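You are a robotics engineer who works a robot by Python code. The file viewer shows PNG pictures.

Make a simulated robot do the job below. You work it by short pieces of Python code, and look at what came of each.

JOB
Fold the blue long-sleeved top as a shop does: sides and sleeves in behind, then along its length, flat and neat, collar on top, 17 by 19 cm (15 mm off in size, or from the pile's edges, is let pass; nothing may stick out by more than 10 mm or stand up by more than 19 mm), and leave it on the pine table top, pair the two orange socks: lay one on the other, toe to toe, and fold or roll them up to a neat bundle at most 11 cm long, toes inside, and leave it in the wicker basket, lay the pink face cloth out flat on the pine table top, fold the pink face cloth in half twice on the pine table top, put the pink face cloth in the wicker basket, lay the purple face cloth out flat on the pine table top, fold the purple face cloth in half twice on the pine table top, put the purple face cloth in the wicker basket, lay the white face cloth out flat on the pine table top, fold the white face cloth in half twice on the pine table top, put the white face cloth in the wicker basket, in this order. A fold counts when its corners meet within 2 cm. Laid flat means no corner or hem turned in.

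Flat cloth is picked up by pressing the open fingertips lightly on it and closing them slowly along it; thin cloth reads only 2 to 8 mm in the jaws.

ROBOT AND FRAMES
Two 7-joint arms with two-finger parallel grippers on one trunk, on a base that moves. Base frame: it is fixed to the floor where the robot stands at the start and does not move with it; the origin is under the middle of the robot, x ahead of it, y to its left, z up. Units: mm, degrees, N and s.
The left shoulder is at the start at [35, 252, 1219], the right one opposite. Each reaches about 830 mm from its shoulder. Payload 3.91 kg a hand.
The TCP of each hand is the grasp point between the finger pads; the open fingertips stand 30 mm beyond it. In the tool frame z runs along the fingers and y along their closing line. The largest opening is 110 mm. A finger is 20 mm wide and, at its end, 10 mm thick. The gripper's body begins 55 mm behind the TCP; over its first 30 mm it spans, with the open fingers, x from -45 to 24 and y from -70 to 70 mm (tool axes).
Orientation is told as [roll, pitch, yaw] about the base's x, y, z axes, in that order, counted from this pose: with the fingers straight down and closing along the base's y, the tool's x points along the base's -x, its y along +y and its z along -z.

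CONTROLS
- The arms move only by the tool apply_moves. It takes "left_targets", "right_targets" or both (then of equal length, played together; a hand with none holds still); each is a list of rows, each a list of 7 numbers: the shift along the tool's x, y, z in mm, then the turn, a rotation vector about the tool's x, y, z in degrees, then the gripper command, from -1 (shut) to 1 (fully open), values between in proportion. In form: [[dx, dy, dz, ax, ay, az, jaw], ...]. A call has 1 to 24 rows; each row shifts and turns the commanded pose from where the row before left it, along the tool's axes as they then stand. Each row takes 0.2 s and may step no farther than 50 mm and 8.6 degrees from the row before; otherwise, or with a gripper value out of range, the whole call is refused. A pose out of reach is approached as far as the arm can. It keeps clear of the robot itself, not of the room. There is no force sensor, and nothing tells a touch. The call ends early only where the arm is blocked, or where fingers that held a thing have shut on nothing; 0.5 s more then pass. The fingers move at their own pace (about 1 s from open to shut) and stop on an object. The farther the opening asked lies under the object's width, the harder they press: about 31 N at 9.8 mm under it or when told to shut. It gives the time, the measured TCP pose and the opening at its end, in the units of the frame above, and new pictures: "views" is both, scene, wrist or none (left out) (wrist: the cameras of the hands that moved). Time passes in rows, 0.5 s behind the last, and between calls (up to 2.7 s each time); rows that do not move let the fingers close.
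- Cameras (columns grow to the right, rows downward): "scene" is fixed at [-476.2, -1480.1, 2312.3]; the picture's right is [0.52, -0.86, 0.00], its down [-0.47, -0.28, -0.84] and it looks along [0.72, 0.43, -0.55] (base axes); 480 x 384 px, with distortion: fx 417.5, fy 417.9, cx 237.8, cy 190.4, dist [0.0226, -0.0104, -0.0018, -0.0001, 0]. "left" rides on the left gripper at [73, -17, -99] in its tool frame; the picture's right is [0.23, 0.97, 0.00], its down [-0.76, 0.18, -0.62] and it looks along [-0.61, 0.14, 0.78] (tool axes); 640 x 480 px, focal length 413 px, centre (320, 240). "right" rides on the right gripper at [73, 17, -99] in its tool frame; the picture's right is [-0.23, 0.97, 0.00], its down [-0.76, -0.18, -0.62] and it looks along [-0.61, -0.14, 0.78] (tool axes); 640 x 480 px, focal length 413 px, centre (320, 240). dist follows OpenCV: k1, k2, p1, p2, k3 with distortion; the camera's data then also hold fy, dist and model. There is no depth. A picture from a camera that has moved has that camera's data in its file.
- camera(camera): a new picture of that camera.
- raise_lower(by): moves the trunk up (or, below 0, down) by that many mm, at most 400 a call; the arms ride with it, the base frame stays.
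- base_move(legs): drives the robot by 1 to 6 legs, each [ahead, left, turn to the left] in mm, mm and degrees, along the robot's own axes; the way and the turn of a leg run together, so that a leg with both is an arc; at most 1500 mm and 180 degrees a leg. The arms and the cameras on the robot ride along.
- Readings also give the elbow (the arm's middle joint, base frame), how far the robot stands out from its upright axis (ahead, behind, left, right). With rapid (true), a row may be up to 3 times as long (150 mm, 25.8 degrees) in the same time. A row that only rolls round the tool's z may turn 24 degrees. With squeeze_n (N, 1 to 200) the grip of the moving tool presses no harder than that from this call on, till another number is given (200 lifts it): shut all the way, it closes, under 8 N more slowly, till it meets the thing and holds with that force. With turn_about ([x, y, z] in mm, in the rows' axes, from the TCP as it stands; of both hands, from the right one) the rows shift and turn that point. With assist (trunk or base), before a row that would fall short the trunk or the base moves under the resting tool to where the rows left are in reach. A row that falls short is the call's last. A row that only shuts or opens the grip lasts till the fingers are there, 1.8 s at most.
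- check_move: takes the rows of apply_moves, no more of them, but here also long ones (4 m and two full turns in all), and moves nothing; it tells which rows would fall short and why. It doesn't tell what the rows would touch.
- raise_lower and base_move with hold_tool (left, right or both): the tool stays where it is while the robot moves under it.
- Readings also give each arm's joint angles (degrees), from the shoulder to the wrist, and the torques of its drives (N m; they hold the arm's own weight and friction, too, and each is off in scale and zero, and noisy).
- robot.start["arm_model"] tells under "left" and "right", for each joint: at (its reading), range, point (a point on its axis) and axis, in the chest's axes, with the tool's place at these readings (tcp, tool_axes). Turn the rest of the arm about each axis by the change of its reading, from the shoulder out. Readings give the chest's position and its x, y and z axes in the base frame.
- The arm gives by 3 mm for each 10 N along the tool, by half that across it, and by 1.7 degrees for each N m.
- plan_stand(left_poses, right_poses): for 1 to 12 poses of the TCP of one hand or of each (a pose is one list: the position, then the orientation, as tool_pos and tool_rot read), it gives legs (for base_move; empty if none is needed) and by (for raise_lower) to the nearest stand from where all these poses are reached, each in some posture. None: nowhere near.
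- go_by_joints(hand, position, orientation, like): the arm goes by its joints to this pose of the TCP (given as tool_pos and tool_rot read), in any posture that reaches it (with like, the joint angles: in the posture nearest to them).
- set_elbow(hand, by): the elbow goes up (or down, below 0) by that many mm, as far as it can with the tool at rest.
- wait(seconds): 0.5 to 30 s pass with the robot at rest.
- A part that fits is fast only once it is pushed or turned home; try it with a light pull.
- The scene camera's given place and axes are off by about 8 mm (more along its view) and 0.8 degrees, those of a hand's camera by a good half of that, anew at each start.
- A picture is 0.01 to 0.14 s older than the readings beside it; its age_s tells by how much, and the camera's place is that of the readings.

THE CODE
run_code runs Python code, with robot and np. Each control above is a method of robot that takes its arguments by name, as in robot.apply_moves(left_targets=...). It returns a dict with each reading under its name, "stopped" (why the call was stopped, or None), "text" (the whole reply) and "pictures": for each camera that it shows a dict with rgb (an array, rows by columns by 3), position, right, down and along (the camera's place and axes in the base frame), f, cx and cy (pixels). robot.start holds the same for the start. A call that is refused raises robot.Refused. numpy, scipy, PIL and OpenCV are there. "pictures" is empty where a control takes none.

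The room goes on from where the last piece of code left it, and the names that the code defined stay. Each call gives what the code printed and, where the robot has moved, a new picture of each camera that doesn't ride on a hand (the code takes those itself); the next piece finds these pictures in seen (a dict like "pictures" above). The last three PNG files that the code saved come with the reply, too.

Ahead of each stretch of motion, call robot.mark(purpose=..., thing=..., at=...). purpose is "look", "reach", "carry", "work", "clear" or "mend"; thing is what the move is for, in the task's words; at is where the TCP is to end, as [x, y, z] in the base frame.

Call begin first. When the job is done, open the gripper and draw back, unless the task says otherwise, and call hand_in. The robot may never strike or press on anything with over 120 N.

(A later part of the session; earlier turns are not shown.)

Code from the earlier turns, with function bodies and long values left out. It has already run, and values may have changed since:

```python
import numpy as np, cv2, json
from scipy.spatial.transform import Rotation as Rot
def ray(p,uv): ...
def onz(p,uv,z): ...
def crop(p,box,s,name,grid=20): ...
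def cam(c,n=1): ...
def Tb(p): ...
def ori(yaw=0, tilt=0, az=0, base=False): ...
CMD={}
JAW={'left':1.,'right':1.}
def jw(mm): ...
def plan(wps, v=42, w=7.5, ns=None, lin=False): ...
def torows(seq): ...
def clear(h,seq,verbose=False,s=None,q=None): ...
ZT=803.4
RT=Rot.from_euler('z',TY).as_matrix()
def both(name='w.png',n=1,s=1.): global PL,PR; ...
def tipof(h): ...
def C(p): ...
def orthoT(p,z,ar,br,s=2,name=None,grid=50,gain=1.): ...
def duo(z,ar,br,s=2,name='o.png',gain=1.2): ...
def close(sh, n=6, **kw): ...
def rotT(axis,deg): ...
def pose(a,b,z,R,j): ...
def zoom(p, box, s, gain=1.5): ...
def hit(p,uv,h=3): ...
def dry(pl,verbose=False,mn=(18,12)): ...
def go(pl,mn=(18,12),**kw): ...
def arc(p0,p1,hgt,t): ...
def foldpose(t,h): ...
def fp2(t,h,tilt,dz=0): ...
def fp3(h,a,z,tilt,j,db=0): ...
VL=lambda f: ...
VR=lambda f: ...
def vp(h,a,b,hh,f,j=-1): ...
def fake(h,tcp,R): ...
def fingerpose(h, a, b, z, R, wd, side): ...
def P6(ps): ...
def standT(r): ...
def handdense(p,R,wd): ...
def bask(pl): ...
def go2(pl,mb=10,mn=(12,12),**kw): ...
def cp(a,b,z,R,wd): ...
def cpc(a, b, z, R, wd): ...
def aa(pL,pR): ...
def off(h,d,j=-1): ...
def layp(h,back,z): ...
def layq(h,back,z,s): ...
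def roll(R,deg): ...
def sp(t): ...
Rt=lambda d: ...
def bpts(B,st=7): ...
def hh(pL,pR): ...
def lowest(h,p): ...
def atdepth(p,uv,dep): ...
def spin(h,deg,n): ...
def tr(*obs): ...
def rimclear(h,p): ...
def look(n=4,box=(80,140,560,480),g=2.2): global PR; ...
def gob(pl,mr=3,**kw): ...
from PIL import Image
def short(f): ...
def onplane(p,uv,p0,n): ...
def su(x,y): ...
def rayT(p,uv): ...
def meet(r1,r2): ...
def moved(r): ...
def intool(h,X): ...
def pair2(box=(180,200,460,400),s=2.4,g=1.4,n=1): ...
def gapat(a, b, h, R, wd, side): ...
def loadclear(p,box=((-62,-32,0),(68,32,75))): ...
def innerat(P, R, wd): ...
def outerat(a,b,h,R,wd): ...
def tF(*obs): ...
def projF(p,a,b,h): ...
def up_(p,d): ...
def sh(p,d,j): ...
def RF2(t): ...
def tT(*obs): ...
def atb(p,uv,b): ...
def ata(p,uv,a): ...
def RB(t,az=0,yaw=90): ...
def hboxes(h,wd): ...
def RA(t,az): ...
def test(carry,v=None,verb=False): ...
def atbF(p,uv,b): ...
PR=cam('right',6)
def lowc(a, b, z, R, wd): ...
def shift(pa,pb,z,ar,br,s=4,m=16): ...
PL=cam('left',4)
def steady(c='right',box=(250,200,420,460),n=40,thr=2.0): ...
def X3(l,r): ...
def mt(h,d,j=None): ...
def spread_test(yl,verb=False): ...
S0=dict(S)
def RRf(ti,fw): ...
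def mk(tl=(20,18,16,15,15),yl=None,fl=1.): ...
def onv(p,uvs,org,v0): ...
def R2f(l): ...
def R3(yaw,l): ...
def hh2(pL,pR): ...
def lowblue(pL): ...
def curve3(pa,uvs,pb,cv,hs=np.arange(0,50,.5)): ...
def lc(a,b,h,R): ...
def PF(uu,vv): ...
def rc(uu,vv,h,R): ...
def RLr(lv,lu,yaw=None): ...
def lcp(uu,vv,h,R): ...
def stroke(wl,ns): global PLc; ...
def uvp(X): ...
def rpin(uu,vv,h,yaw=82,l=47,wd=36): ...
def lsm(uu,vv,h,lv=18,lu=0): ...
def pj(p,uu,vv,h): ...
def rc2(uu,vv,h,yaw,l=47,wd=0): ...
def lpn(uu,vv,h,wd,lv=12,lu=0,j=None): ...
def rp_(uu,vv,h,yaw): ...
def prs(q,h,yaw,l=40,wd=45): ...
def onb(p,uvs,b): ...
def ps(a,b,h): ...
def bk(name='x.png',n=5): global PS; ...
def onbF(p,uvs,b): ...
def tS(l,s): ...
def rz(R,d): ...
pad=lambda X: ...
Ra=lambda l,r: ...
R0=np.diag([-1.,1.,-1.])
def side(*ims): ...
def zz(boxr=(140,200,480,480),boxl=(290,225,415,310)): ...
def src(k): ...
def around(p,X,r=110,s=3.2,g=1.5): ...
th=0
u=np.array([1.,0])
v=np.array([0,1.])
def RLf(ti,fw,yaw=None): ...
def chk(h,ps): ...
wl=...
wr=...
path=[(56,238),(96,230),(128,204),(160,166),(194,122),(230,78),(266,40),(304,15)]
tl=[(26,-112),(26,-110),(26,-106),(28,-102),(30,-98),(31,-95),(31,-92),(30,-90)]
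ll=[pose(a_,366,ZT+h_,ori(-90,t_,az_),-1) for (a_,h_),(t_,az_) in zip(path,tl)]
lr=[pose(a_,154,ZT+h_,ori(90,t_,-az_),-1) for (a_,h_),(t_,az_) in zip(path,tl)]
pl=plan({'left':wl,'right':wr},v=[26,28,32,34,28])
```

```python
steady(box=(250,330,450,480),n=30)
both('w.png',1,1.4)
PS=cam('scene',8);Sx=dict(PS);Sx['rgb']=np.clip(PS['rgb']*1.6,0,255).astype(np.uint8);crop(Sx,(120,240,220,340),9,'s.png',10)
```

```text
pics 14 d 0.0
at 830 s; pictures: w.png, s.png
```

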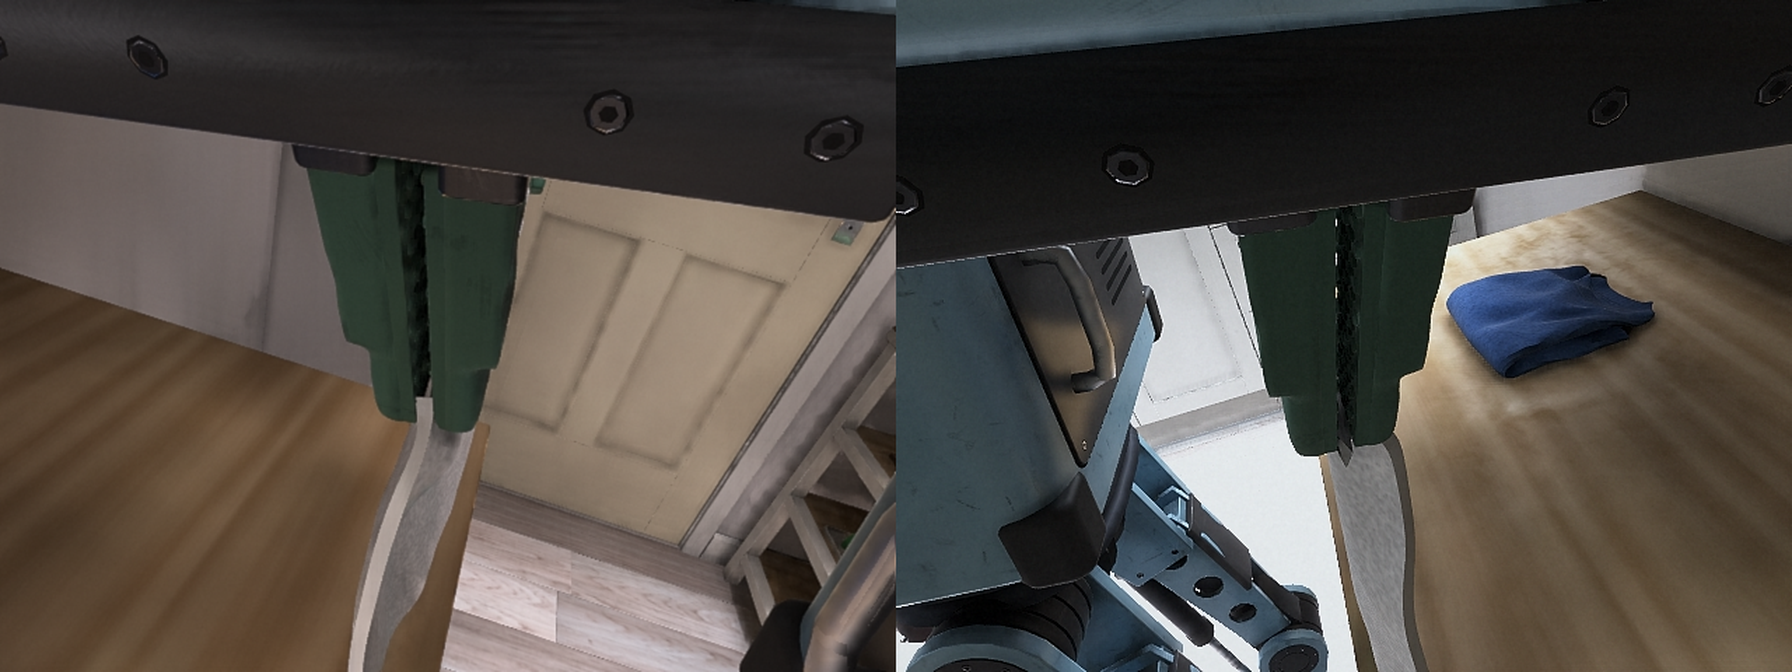

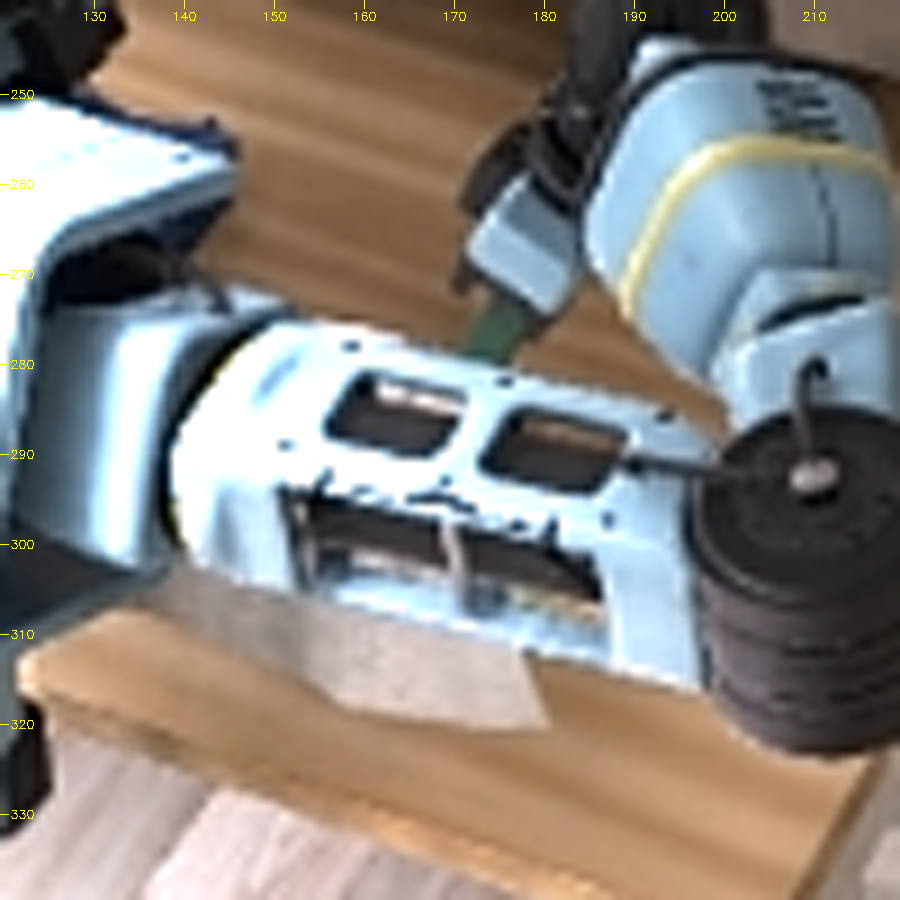

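```python
q_=C(PS);o_=Tb(q_['position'])
for uv in [(180.6,320.3),(157,318),(137,306.5)]:
    d_=(ray(q_,[uv])@RT)[0];print(uv,[(o_+d_*(z_-o_[2])/d_[2]-[0,0,ZT]).round().tolist() for z_ in (ZT+10,ZT+25,ZT+40,ZT+55)])
q_=C(S0);d_=(ray(q_,[(182,318.3)])@RT)[0];print('purple then',[(o_+d_*(z_-o_[2])/d_[2]-[0,0,ZT]).round().tolist() for z_ in (ZT+10,ZT+25,ZT+40)])
Image.fromarray(side(zoom(PL,(200,240,400,480),3,1.6),zoom(PR,(240,260,420,480),3.3,1.6))).save('x.png')
```

```text
(180.6, 320.3) [[69.0, 151.0, 10.0], [58.0, 144.0, 25.0], [48.0, 137.0, 40.0], [37.0, 130.0, 55.0]]
(157, 318) [[40.0, 256.0, 10.0], [30.0, 247.0, 25.0], [19.0, 239.0, 40.0], [9.0, 231.0, 55.0]]
(137, 306.5) [[62.0, 377.0, 10.0], [52.0, 367.0, 25.0], [41.0, 358.0, 40.0], [31.0, 349.0, 55.0]]
purple then [[81.0, 151.0, 10.0], [70.0, 143.0, 25.0], [60.0, 136.0, 40.0]]
at 830 s; pictures: x.png
```

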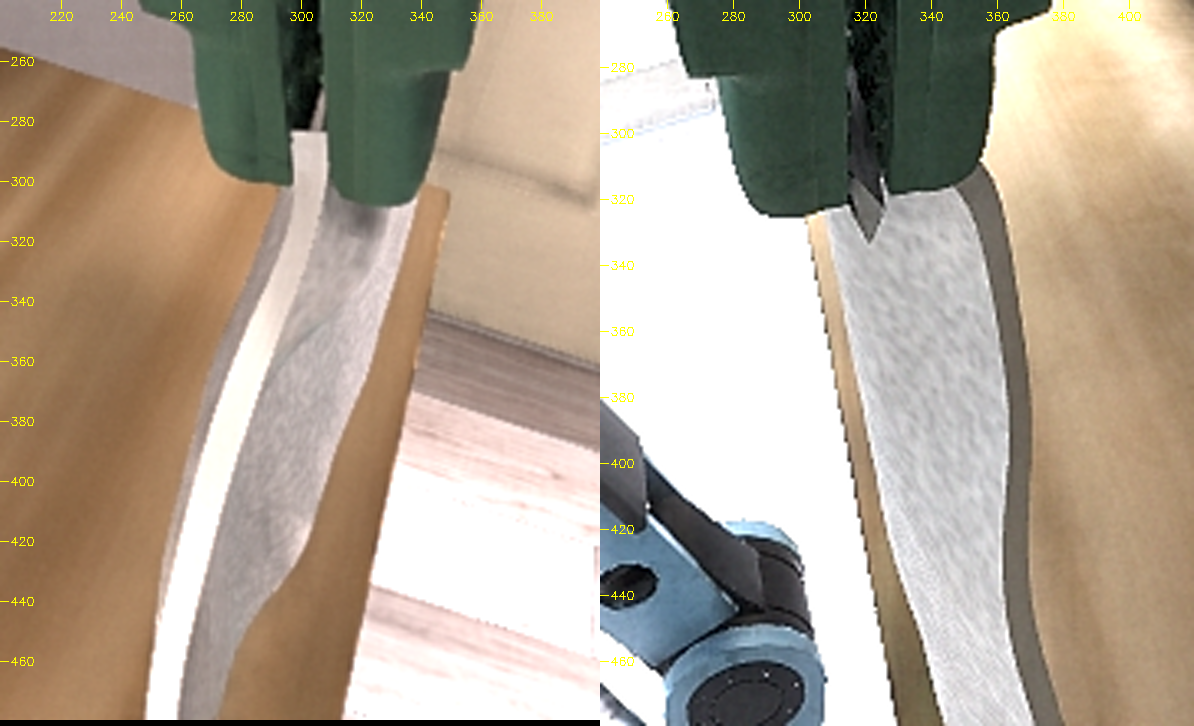

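```python
path=[(58,241),(98,233),(130,207),(162,169),(196,125),(232,81),(270,44),(300,26),(322,15)]
tl=[(26,-112),(26,-110),(26,-106),(27,-102),(28,-98),(28,-95),(28,-92),(27,-90),(26,-90)]
ll=[pose(a_,367,ZT+h_,ori(-90,t_,az_),-1) for (a_,h_),(t_,az_) in zip(path,tl)]
lr=[pose(a_,153,ZT+h_,ori(90,t_,-az_),-1) for (a_,h_),(t_,az_) in zip(path,tl)]
pl=plan({'left':ll,'right':lr},v=[18,20,26,28,28,28,26,22,16])
robot.mark(purpose='work',thing='white face cloth',at=list(lr[-1][0]))
go(pl,mn=(12,12))
both('w.png',3,1.4)
duo(ZT+4,(40,400),(90,430),2.3,gain=1.2)
```

```text
left min clear shelf/upper/table/wall [ 39. 296.  76. 211.] ikerr 0.0 q_end [ 71.  -0. -89.  50.  88. -54. -45.] elb [ 456.  -92. 1111.]
right min clear shelf/upper/table/wall [ 39. 311.  76. 211.] ikerr 0.0 q_end [ 61.  45. -70.  65.  97. -67. -81.] elb [ 471. -785. 1115.]
rows 17 room 39 arm-arm 178.0 189.0 at 0 | every row is in reach | OK
t 834.3 stopped None
  left tip(T) [326.  368.  819.2] dev [3.8 1.1 0.7] 0.5 w 2.7 elb(T) [ 124.  680. 1111.] q [71, 0, -89, 49, 87, -54, -46] tq [21.2, -3.8, 5.7, 3.0, 0.2, 0.2, 0.0]
  right tip(T) [321.5 153.2 819. ] dev [-0.5  0.1  0.5] 0.1 w 2.7 elb(T) [  36.   -8. 1116.] q [61, 45, -71, 65, 97, -67, -81] tq [18.8, 6.7, 6.7, 2.8, 0.2, 0.2, 0.0]
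at 834 s; pictures: scene, w.png, o.png
```

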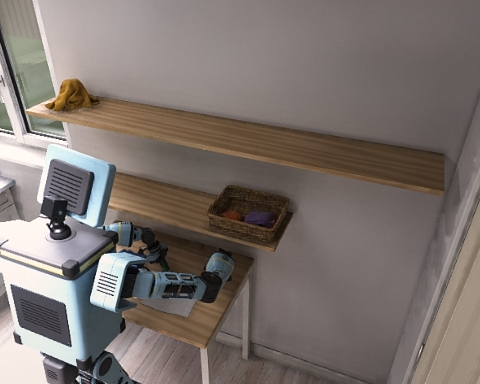

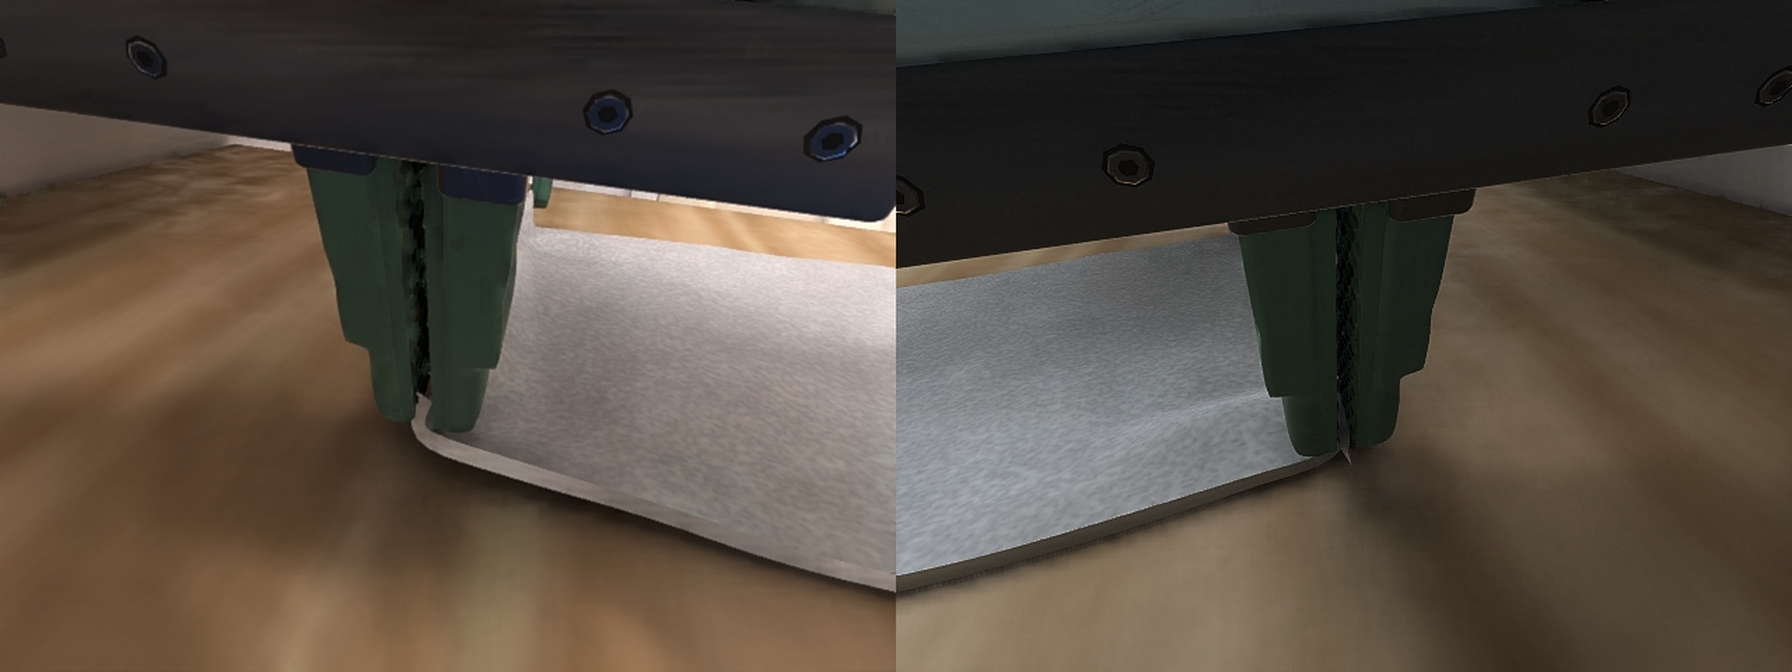

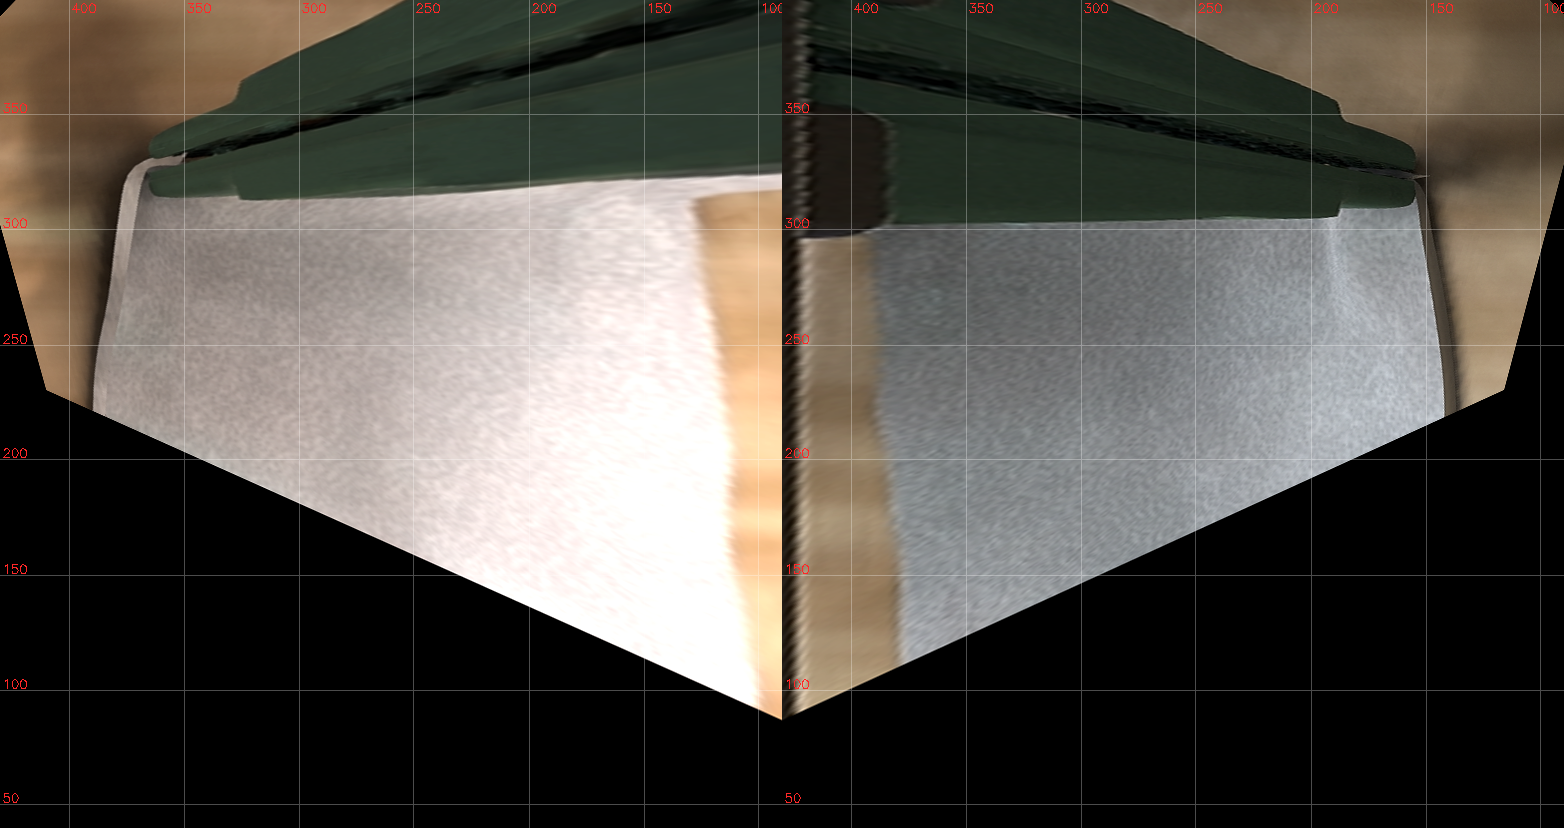

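```python
PS=cam('scene',8);Sx=dict(PS);Sx['rgb']=np.clip(PS['rgb']*1.7,0,255).astype(np.uint8);crop(Sx,(120,250,220,340),10,'s.png',10)
orthoT(PS,ZT+3,(0,400),(40,440),2,'o.png',gain=1.6)
```

```text
at 834 s; pictures: s.png, o.png
```

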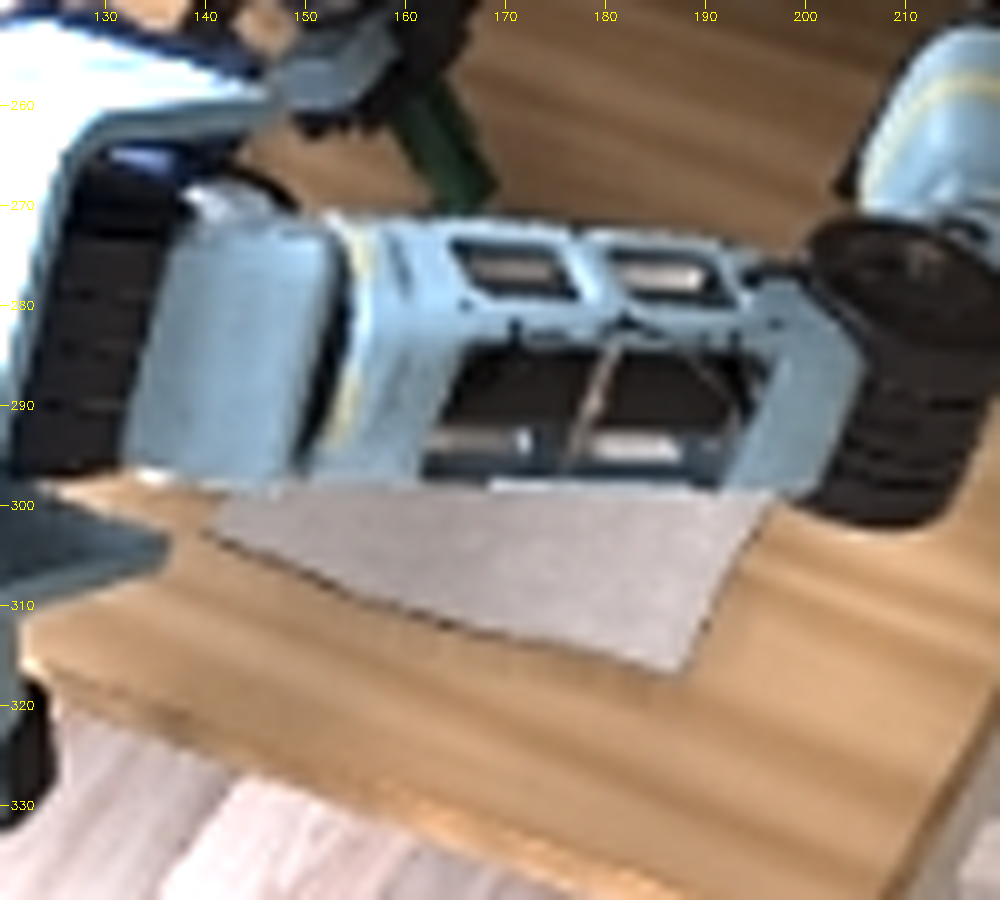

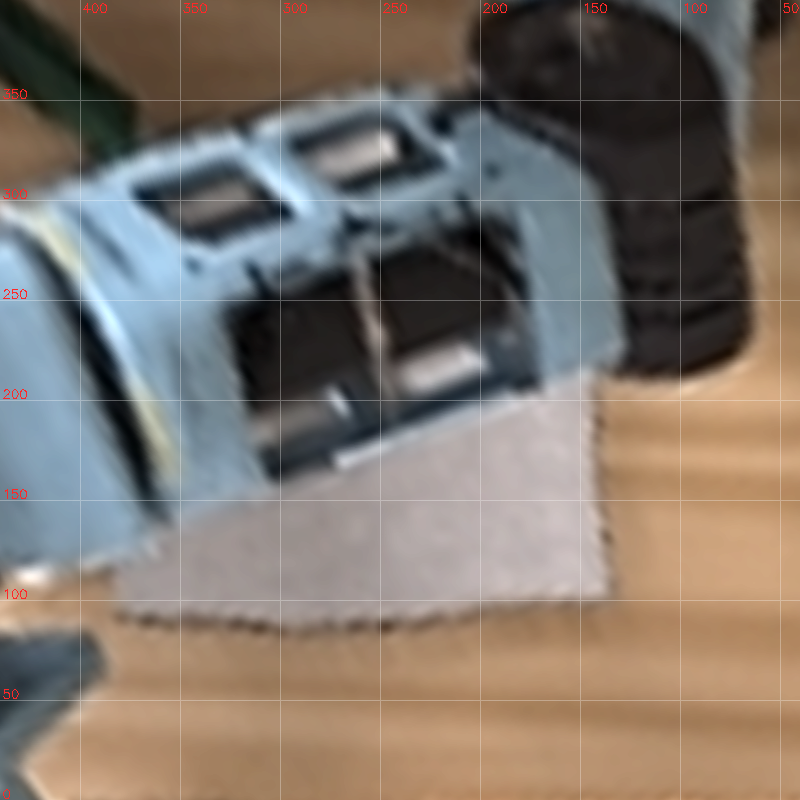

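```python
wl=[pose(325,369,ZT+14,ori(-90,25,-90),-1),pose(341,370,ZT+15,ori(-90,24,-90),jw(32)),pose(344,372,ZT+40,ori(-90,25,-90),jw(32))]
wr=[pose(327,151,ZT+14,ori(90,25,90),-1),pose(343,151,ZT+15,ori(90,24,90),jw(32)),pose(346,150,ZT+40,ori(90,25,90),jw(32))]
pl=plan({'left':wl,'right':wr},ns=[1,4,3])
robot.mark(purpose='clear',thing='white face cloth',at=list(wr[-1][0]))
go(pl,mn=(12,12))
both('w.png',3,1.4)
duo(ZT+4,(60,400),(100,420),2.4,gain=1.15)
```

```text
left min clear shelf/upper/table/wall [ 17. 401.  76. 189.] ikerr 0.3 q_end [ 74.  -2. -87.  46.  89. -58. -48.] elb [ 464.  -99. 1126.]
right min clear shelf/upper/table/wall [ 30. 422.  76. 187.] ikerr 0.2 q_end [ 65.  43. -71.  61.  97. -70. -81.] elb [ 486. -773. 1126.]
rows 8 room 17 arm-arm 196.0 200.0 at 0 | every row is in reach | OK
t 836.4 stopped None
  left tip(T) [347.6 373.6 843.6] dev [3.5 1.5 0.2] 0.4 w 31.8 elb(T) [ 131.  670. 1126.] q [74, -2, -86, 45, 88, -58, -48] tq [22.8, -2.9, 5.5, 3.3, 0.1, 0.2, 0.1]
  right tip(T) [345.6 149.5 844. ] dev [-0.4 -0.5  0.6] 0.1 w 32.4 elb(T) [  55.    1. 1130.] q [66, 43, -72, 61, 98, -70, -81] tq [19.9, 5.1, 7.1, 2.4, 0.4, 0.0, -0.0]
at 836 s; pictures: scene, w.png, o.png
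```

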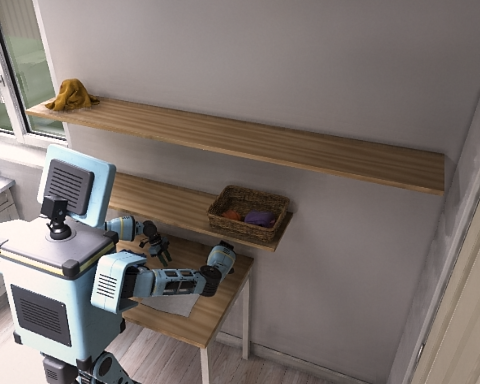

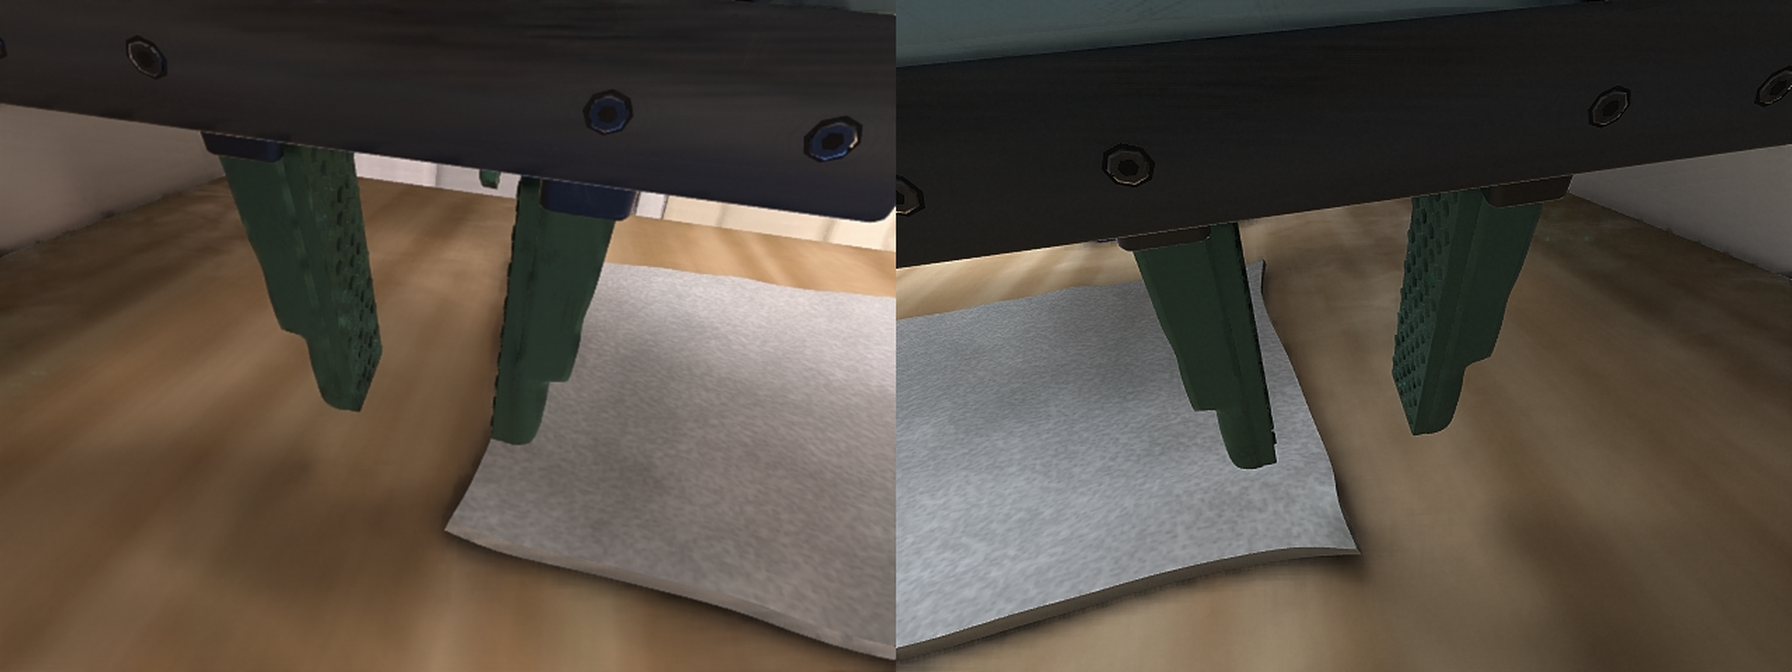

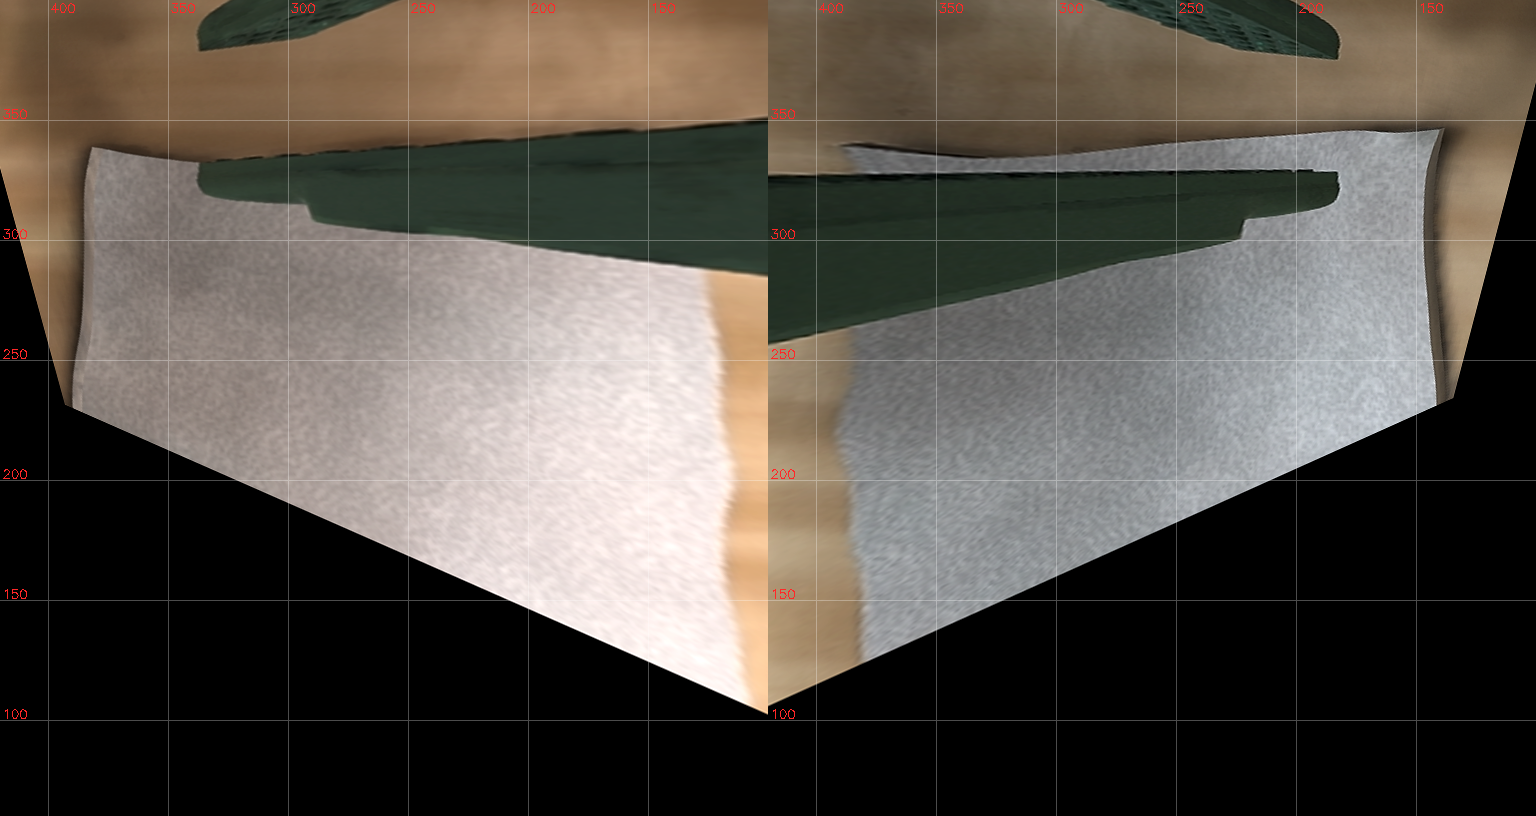

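```python
PS=cam('scene',12);both('w.png',8)
print(tT((PL,(318,378)),(PR,(262,186))))
print(hit(PL,[(318,378),(345,323),(400,398),(480,418)],4).tolist(),hit(PR,[(330,393),(315,355),(280,391),(200,408)],4).tolist(),hit(PR,[(330,393)],9))
print(Tb(onz(C(PS),[(139.8,302.5),(187.5,316.5)],ZT+2)).round(1))
orthoT(PS,ZT+3,(40,240),(90,430),4,'o.png',gain=1.6)
```

```text
(array([338.9, 382.6,   5.1]), [0.4, 0.4])
[[338.6, 381.6], [333.7, 345.6], [307.6, 382.2], [279.3, 383.0]] [[346.6, 139.5], [345.0, 161.0], [328.4, 145.8], [298.3, 146.1]] [[346. 135.]]
[[ 93.8 383.4 805.4]
 [105.5 136.2 805.4]]
at 836 s; pictures: w.png, o.png
```

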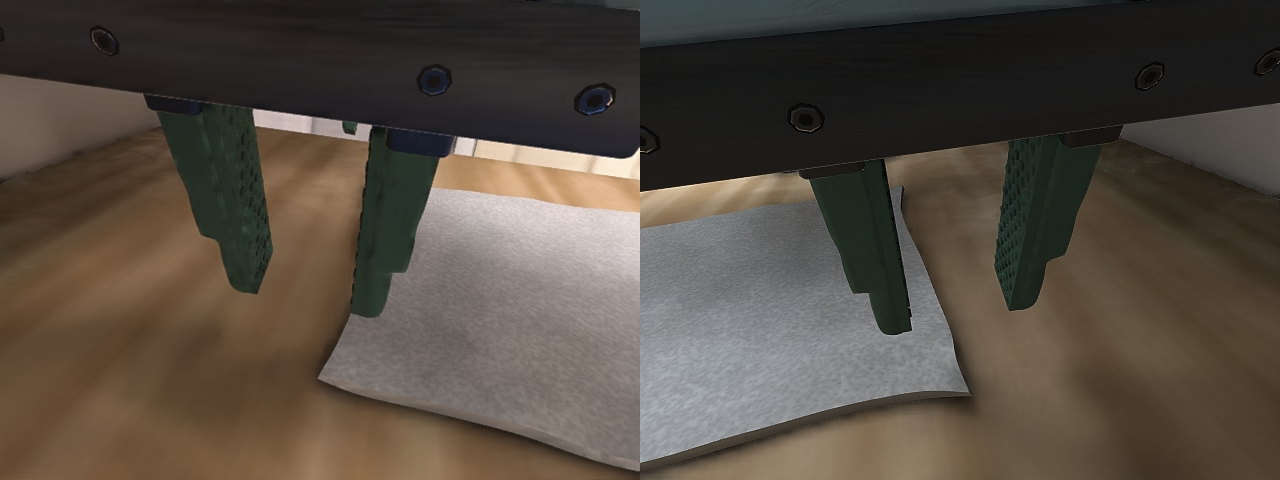

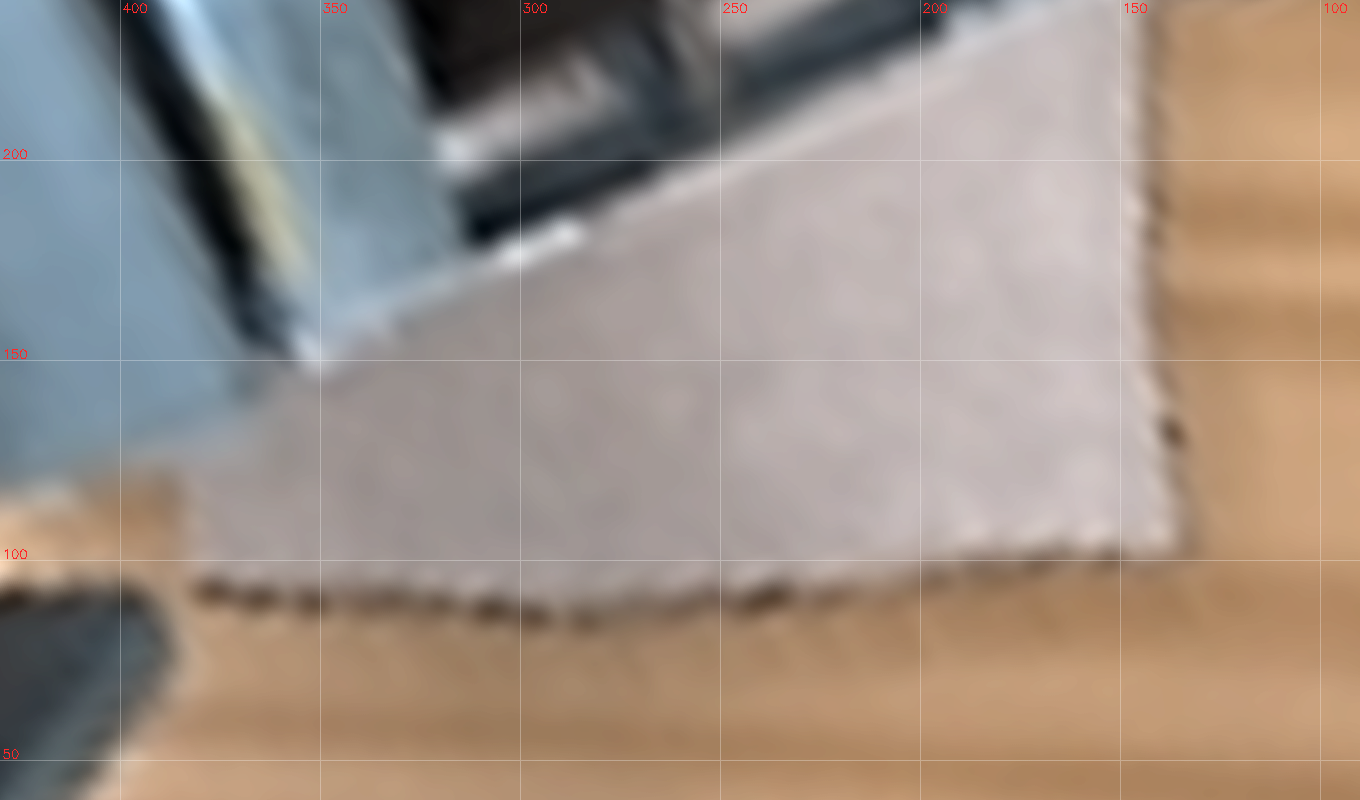

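```python
cur=robot.wait(seconds=1.5)
th=2.;u=np.array([np.cos(np.radians(th)),np.sin(np.radians(th))]);v=np.array([-u[1],u[0]]);U=np.r_[u,0];V=np.r_[v,0]
gl=np.array([325.5,367.5]);gr=np.array([337.,159.5])
pL=cpc(*gl,ZT-1.2,RLf(15,0),32);pR=cpc(*gr,ZT-1.2,RRf(14,0),32)
mL=cpc(*(gl+[2,1]),ZT+12,RLf(19,0),32);mR=cpc(*(gr+[1,-1]),ZT+12,RRf(18,0),32)
pl=plan({'left':[mL,pL],'right':[mR,pR]},ns=[2,2])
robot.mark(purpose='reach',thing='white face cloth',at=list(pR[0]))
go(pl,mn=(12,12));both('w.png',2)
def pz(bl=(170,200,450,400),br=(190,200,470,400),s=3.2,g=(1.5,1.8),name='x.png'):
    Image.fromarray(side(zoom(PL,bl,s,g[0]),zoom(PR,br,s,g[1]))).save(name)
pz()
```

```text
left min clear shelf/upper/table/wall [ 17. 402.  77. 189.] ikerr 0.0 q_end [ 73.  -9. -93.  39.  83. -60. -41.] elb [ 459. -140. 1120.]
right min clear shelf/upper/table/wall [ 29. 420.  78. 187.] ikerr 0.3 q_end [ 67.  40. -79.  64.  87. -67. -73.] elb [ 493. -759. 1123.]
rows 4 room 28 arm-arm 204.0 164.0 at 4 | every row is in reach | OK
t 839.0 stopped None
  left tip(T) [329.4 368.4 808.5] dev [3.8 0.9 3.8] 0.4 w 31.5 elb(T) [ 119.  630. 1122.] q [73, -9, -92, 38, 83, -61, -41] tq [17.2, -3.9, 3.5, 2.4, 0.1, -0.2, 0.0]
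  right tip(T) [336.7 160.2 807.1] dev [-0.3  0.6  2.6] 0.2 w 32.4 elb(T) [  63.   16. 1122.] q [66, 40, -78, 64, 87, -68, -73] tq [18.8, 4.6, 5.9, 1.4, -0.1, -0.0, 0.0]
at 839 s; pictures: scene, w.png, x.png
```

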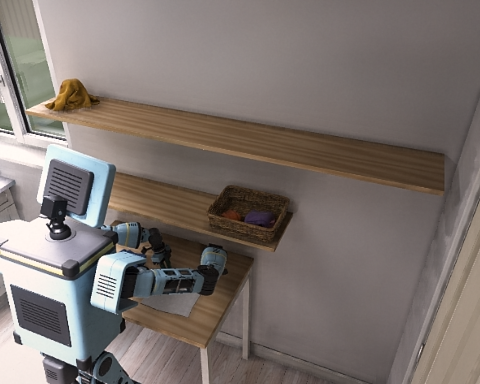

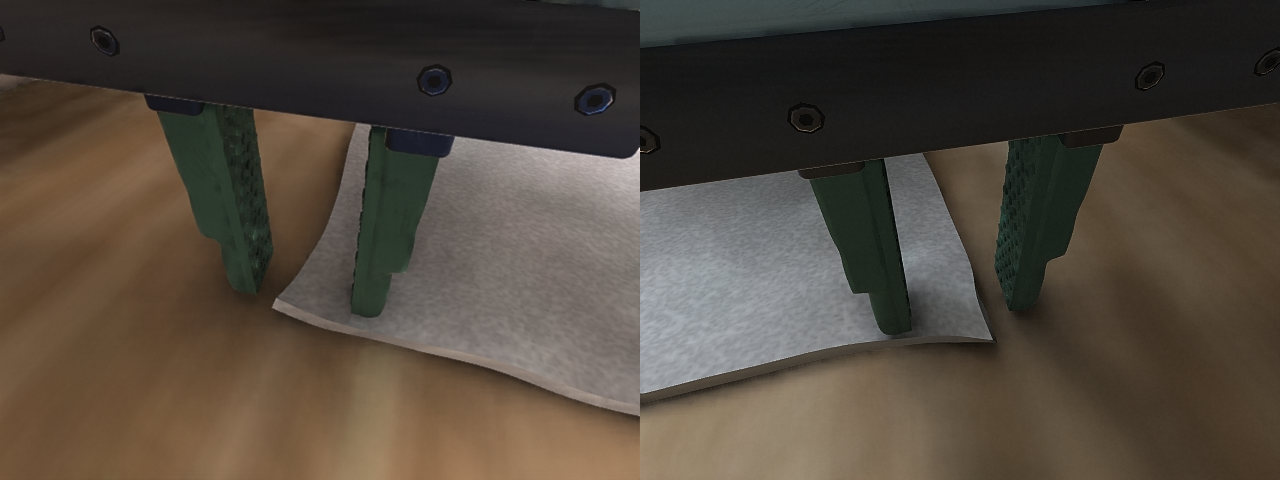

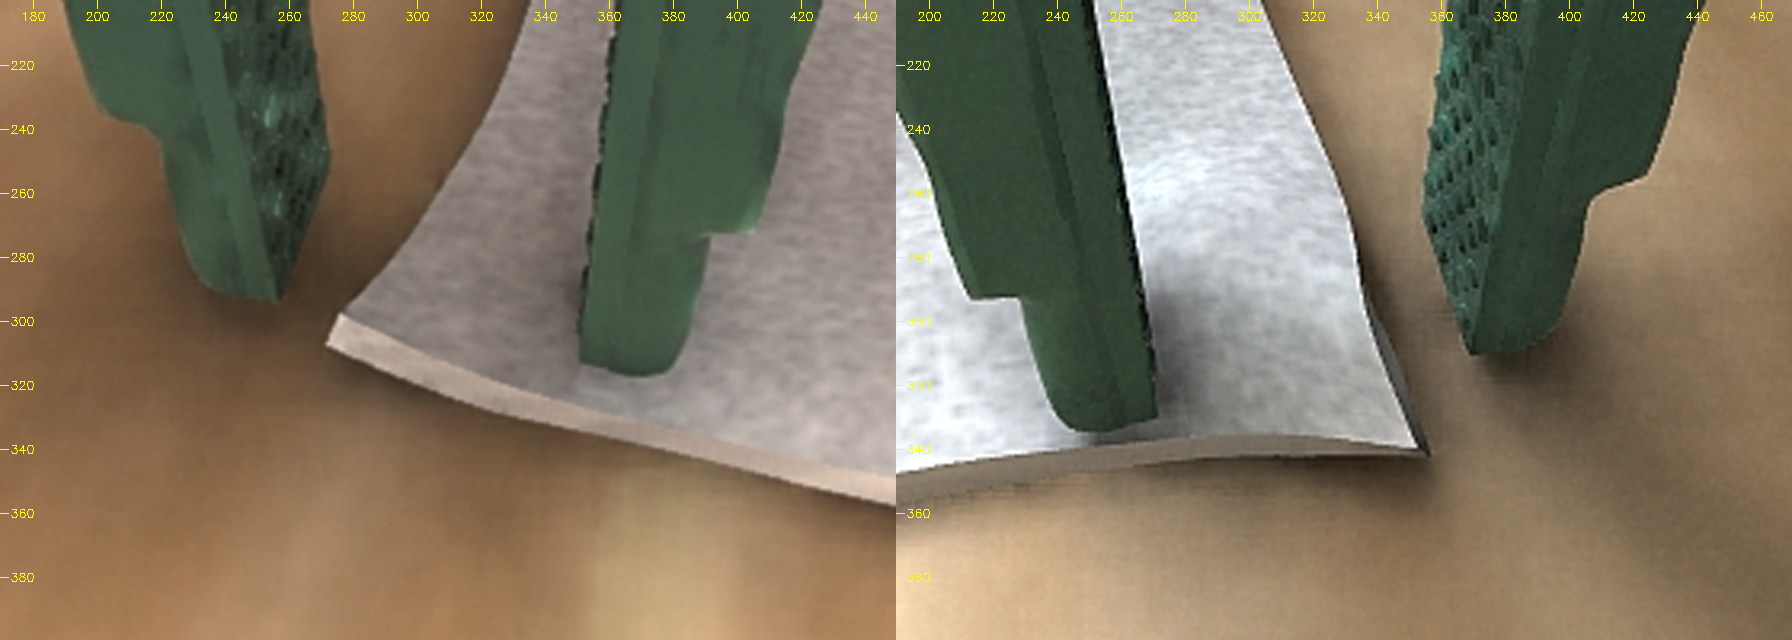

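```python
close({'left':-13.5*U,'right':-13.5*U+[0,0,-0.5]},7);both('w.png',2);pz()
```

```text
t 840.8 stopped None
  left tip(T) [317.4 367.6 808.8] dev [5.1 0.6 4.1] 0.6 w 5.4 elb(T) [ 125.  646. 1123.] q [74, -6, -95, 45, 83, -59, -36] tq [17.0, -3.3, 3.2, 2.7, 0.2, -0.4, 0.1]
  right tip(T) [324.3 160.3 807. ] dev [0.7 1.2 3. ] 0.2 w 7.2 elb(T) [  53.    4. 1123.] q [66, 43, -78, 68, 86, -67, -71] tq [16.6, 5.7, 6.0, 2.2, -0.0, -0.2, 0.0]
at 841 s; pictures: scene, w.png, x.png
```

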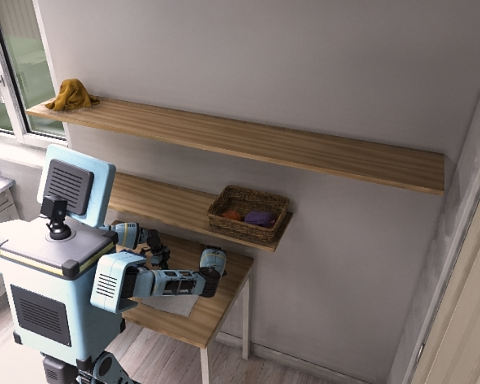

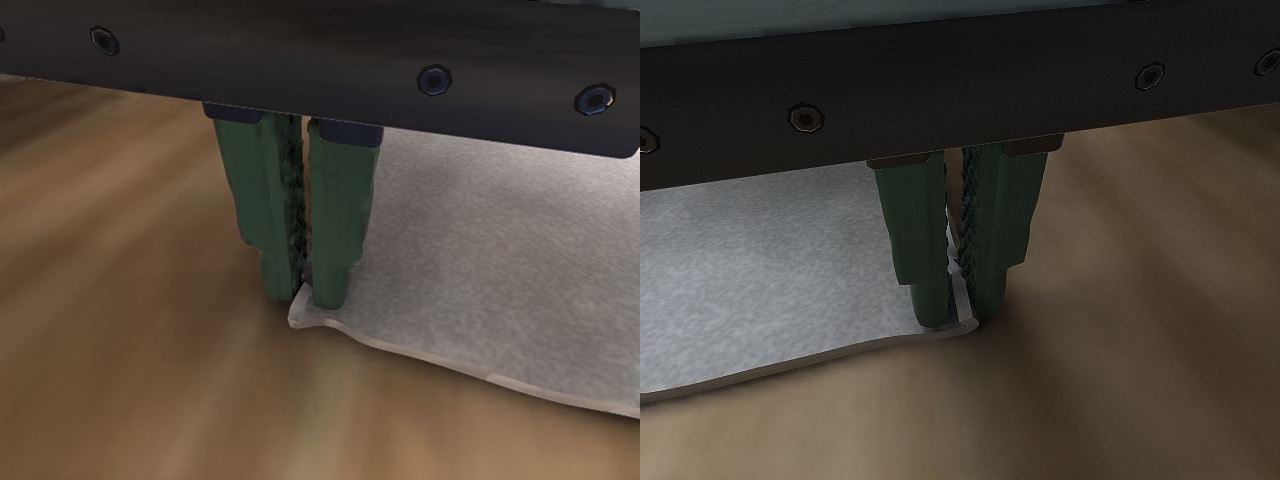

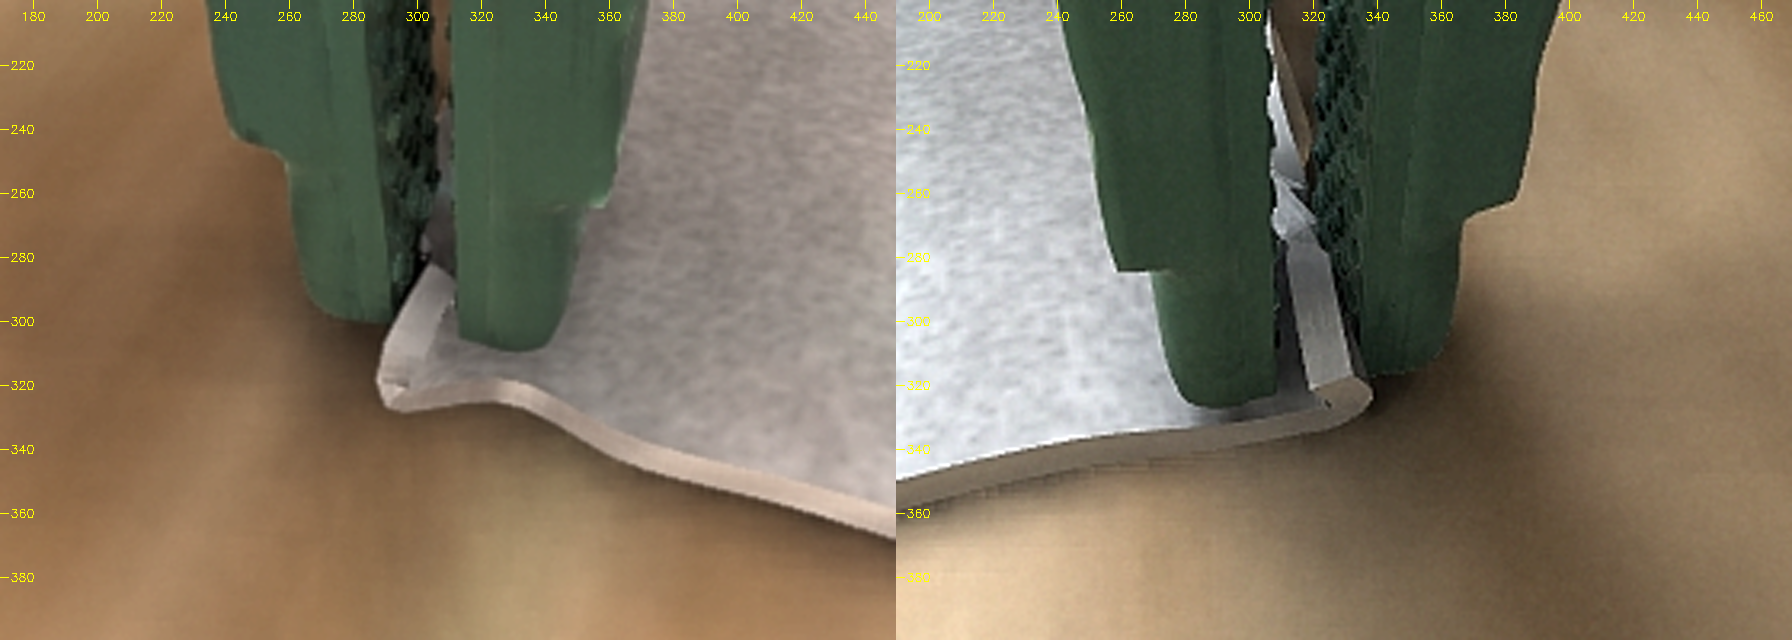

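```python
sL=Tb(tipof('left'))[:2];sR=Tb(tipof('right'))[:2];print(sL,sR)
wl=[pose(*(sL-4*u),ZT+16,RLf(16,4),-1),pose(*(sL-14*u),ZT+32,RLf(17,10),-1)]
wr=[pose(*(sR-4*u),ZT+16,RRf(15,4),-1),pose(*(sR-14*u),ZT+32,RRf(16,10),-1)]
pl=plan({'left':wl,'right':wr},ns=[2,2])
robot.mark(purpose='work',thing='white face cloth',at=list(pose(115,155,ZT+16,RRf(15,28),-1)[0]))
go(pl,mn=(12,12));both('w.png',2);pz((170,220,450,420),(190,220,470,420))
```

```text
[312.01 367.03] [323.51 159.03]
left min clear shelf/upper/table/wall [ 46. 385.  77. 220.] ikerr 0.0 q_end [  78.    2. -100.   69.   69.  -54.  -16.] elb [ 467.  -75. 1140.]
right min clear shelf/upper/table/wall [ 45. 432.  77. 207.] ikerr 0.0 q_end [ 63.  53. -77.  86.  81. -58. -65.] elb [ 453. -820. 1137.]
rows 4 room 45 arm-arm 164.0 165.0 at 0 | every row is in reach | OK
t 842.8 stopped None
  left tip(T) [300.3 367.9 835.9] dev [2.2 1.3 0.5] 0.5 w 2.1 elb(T) [ 137.  697. 1138.] q [77, 2, -100, 69, 69, -55, -16] tq [20.0, -2.4, 6.8, 2.7, -0.2, 0.3, 0.0]
  right tip(T) [309.2 159.3 836.8] dev [-0.2  0.6  1.4] 0.3 w 3.3 elb(T) [  16.  -41. 1140.] q [64, 53, -78, 86, 82, -57, -64] tq [16.9, 5.3, 8.2, 2.2, 0.0, 0.3, 0.0]
at 843 s; pictures: scene, w.png, x.png
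```

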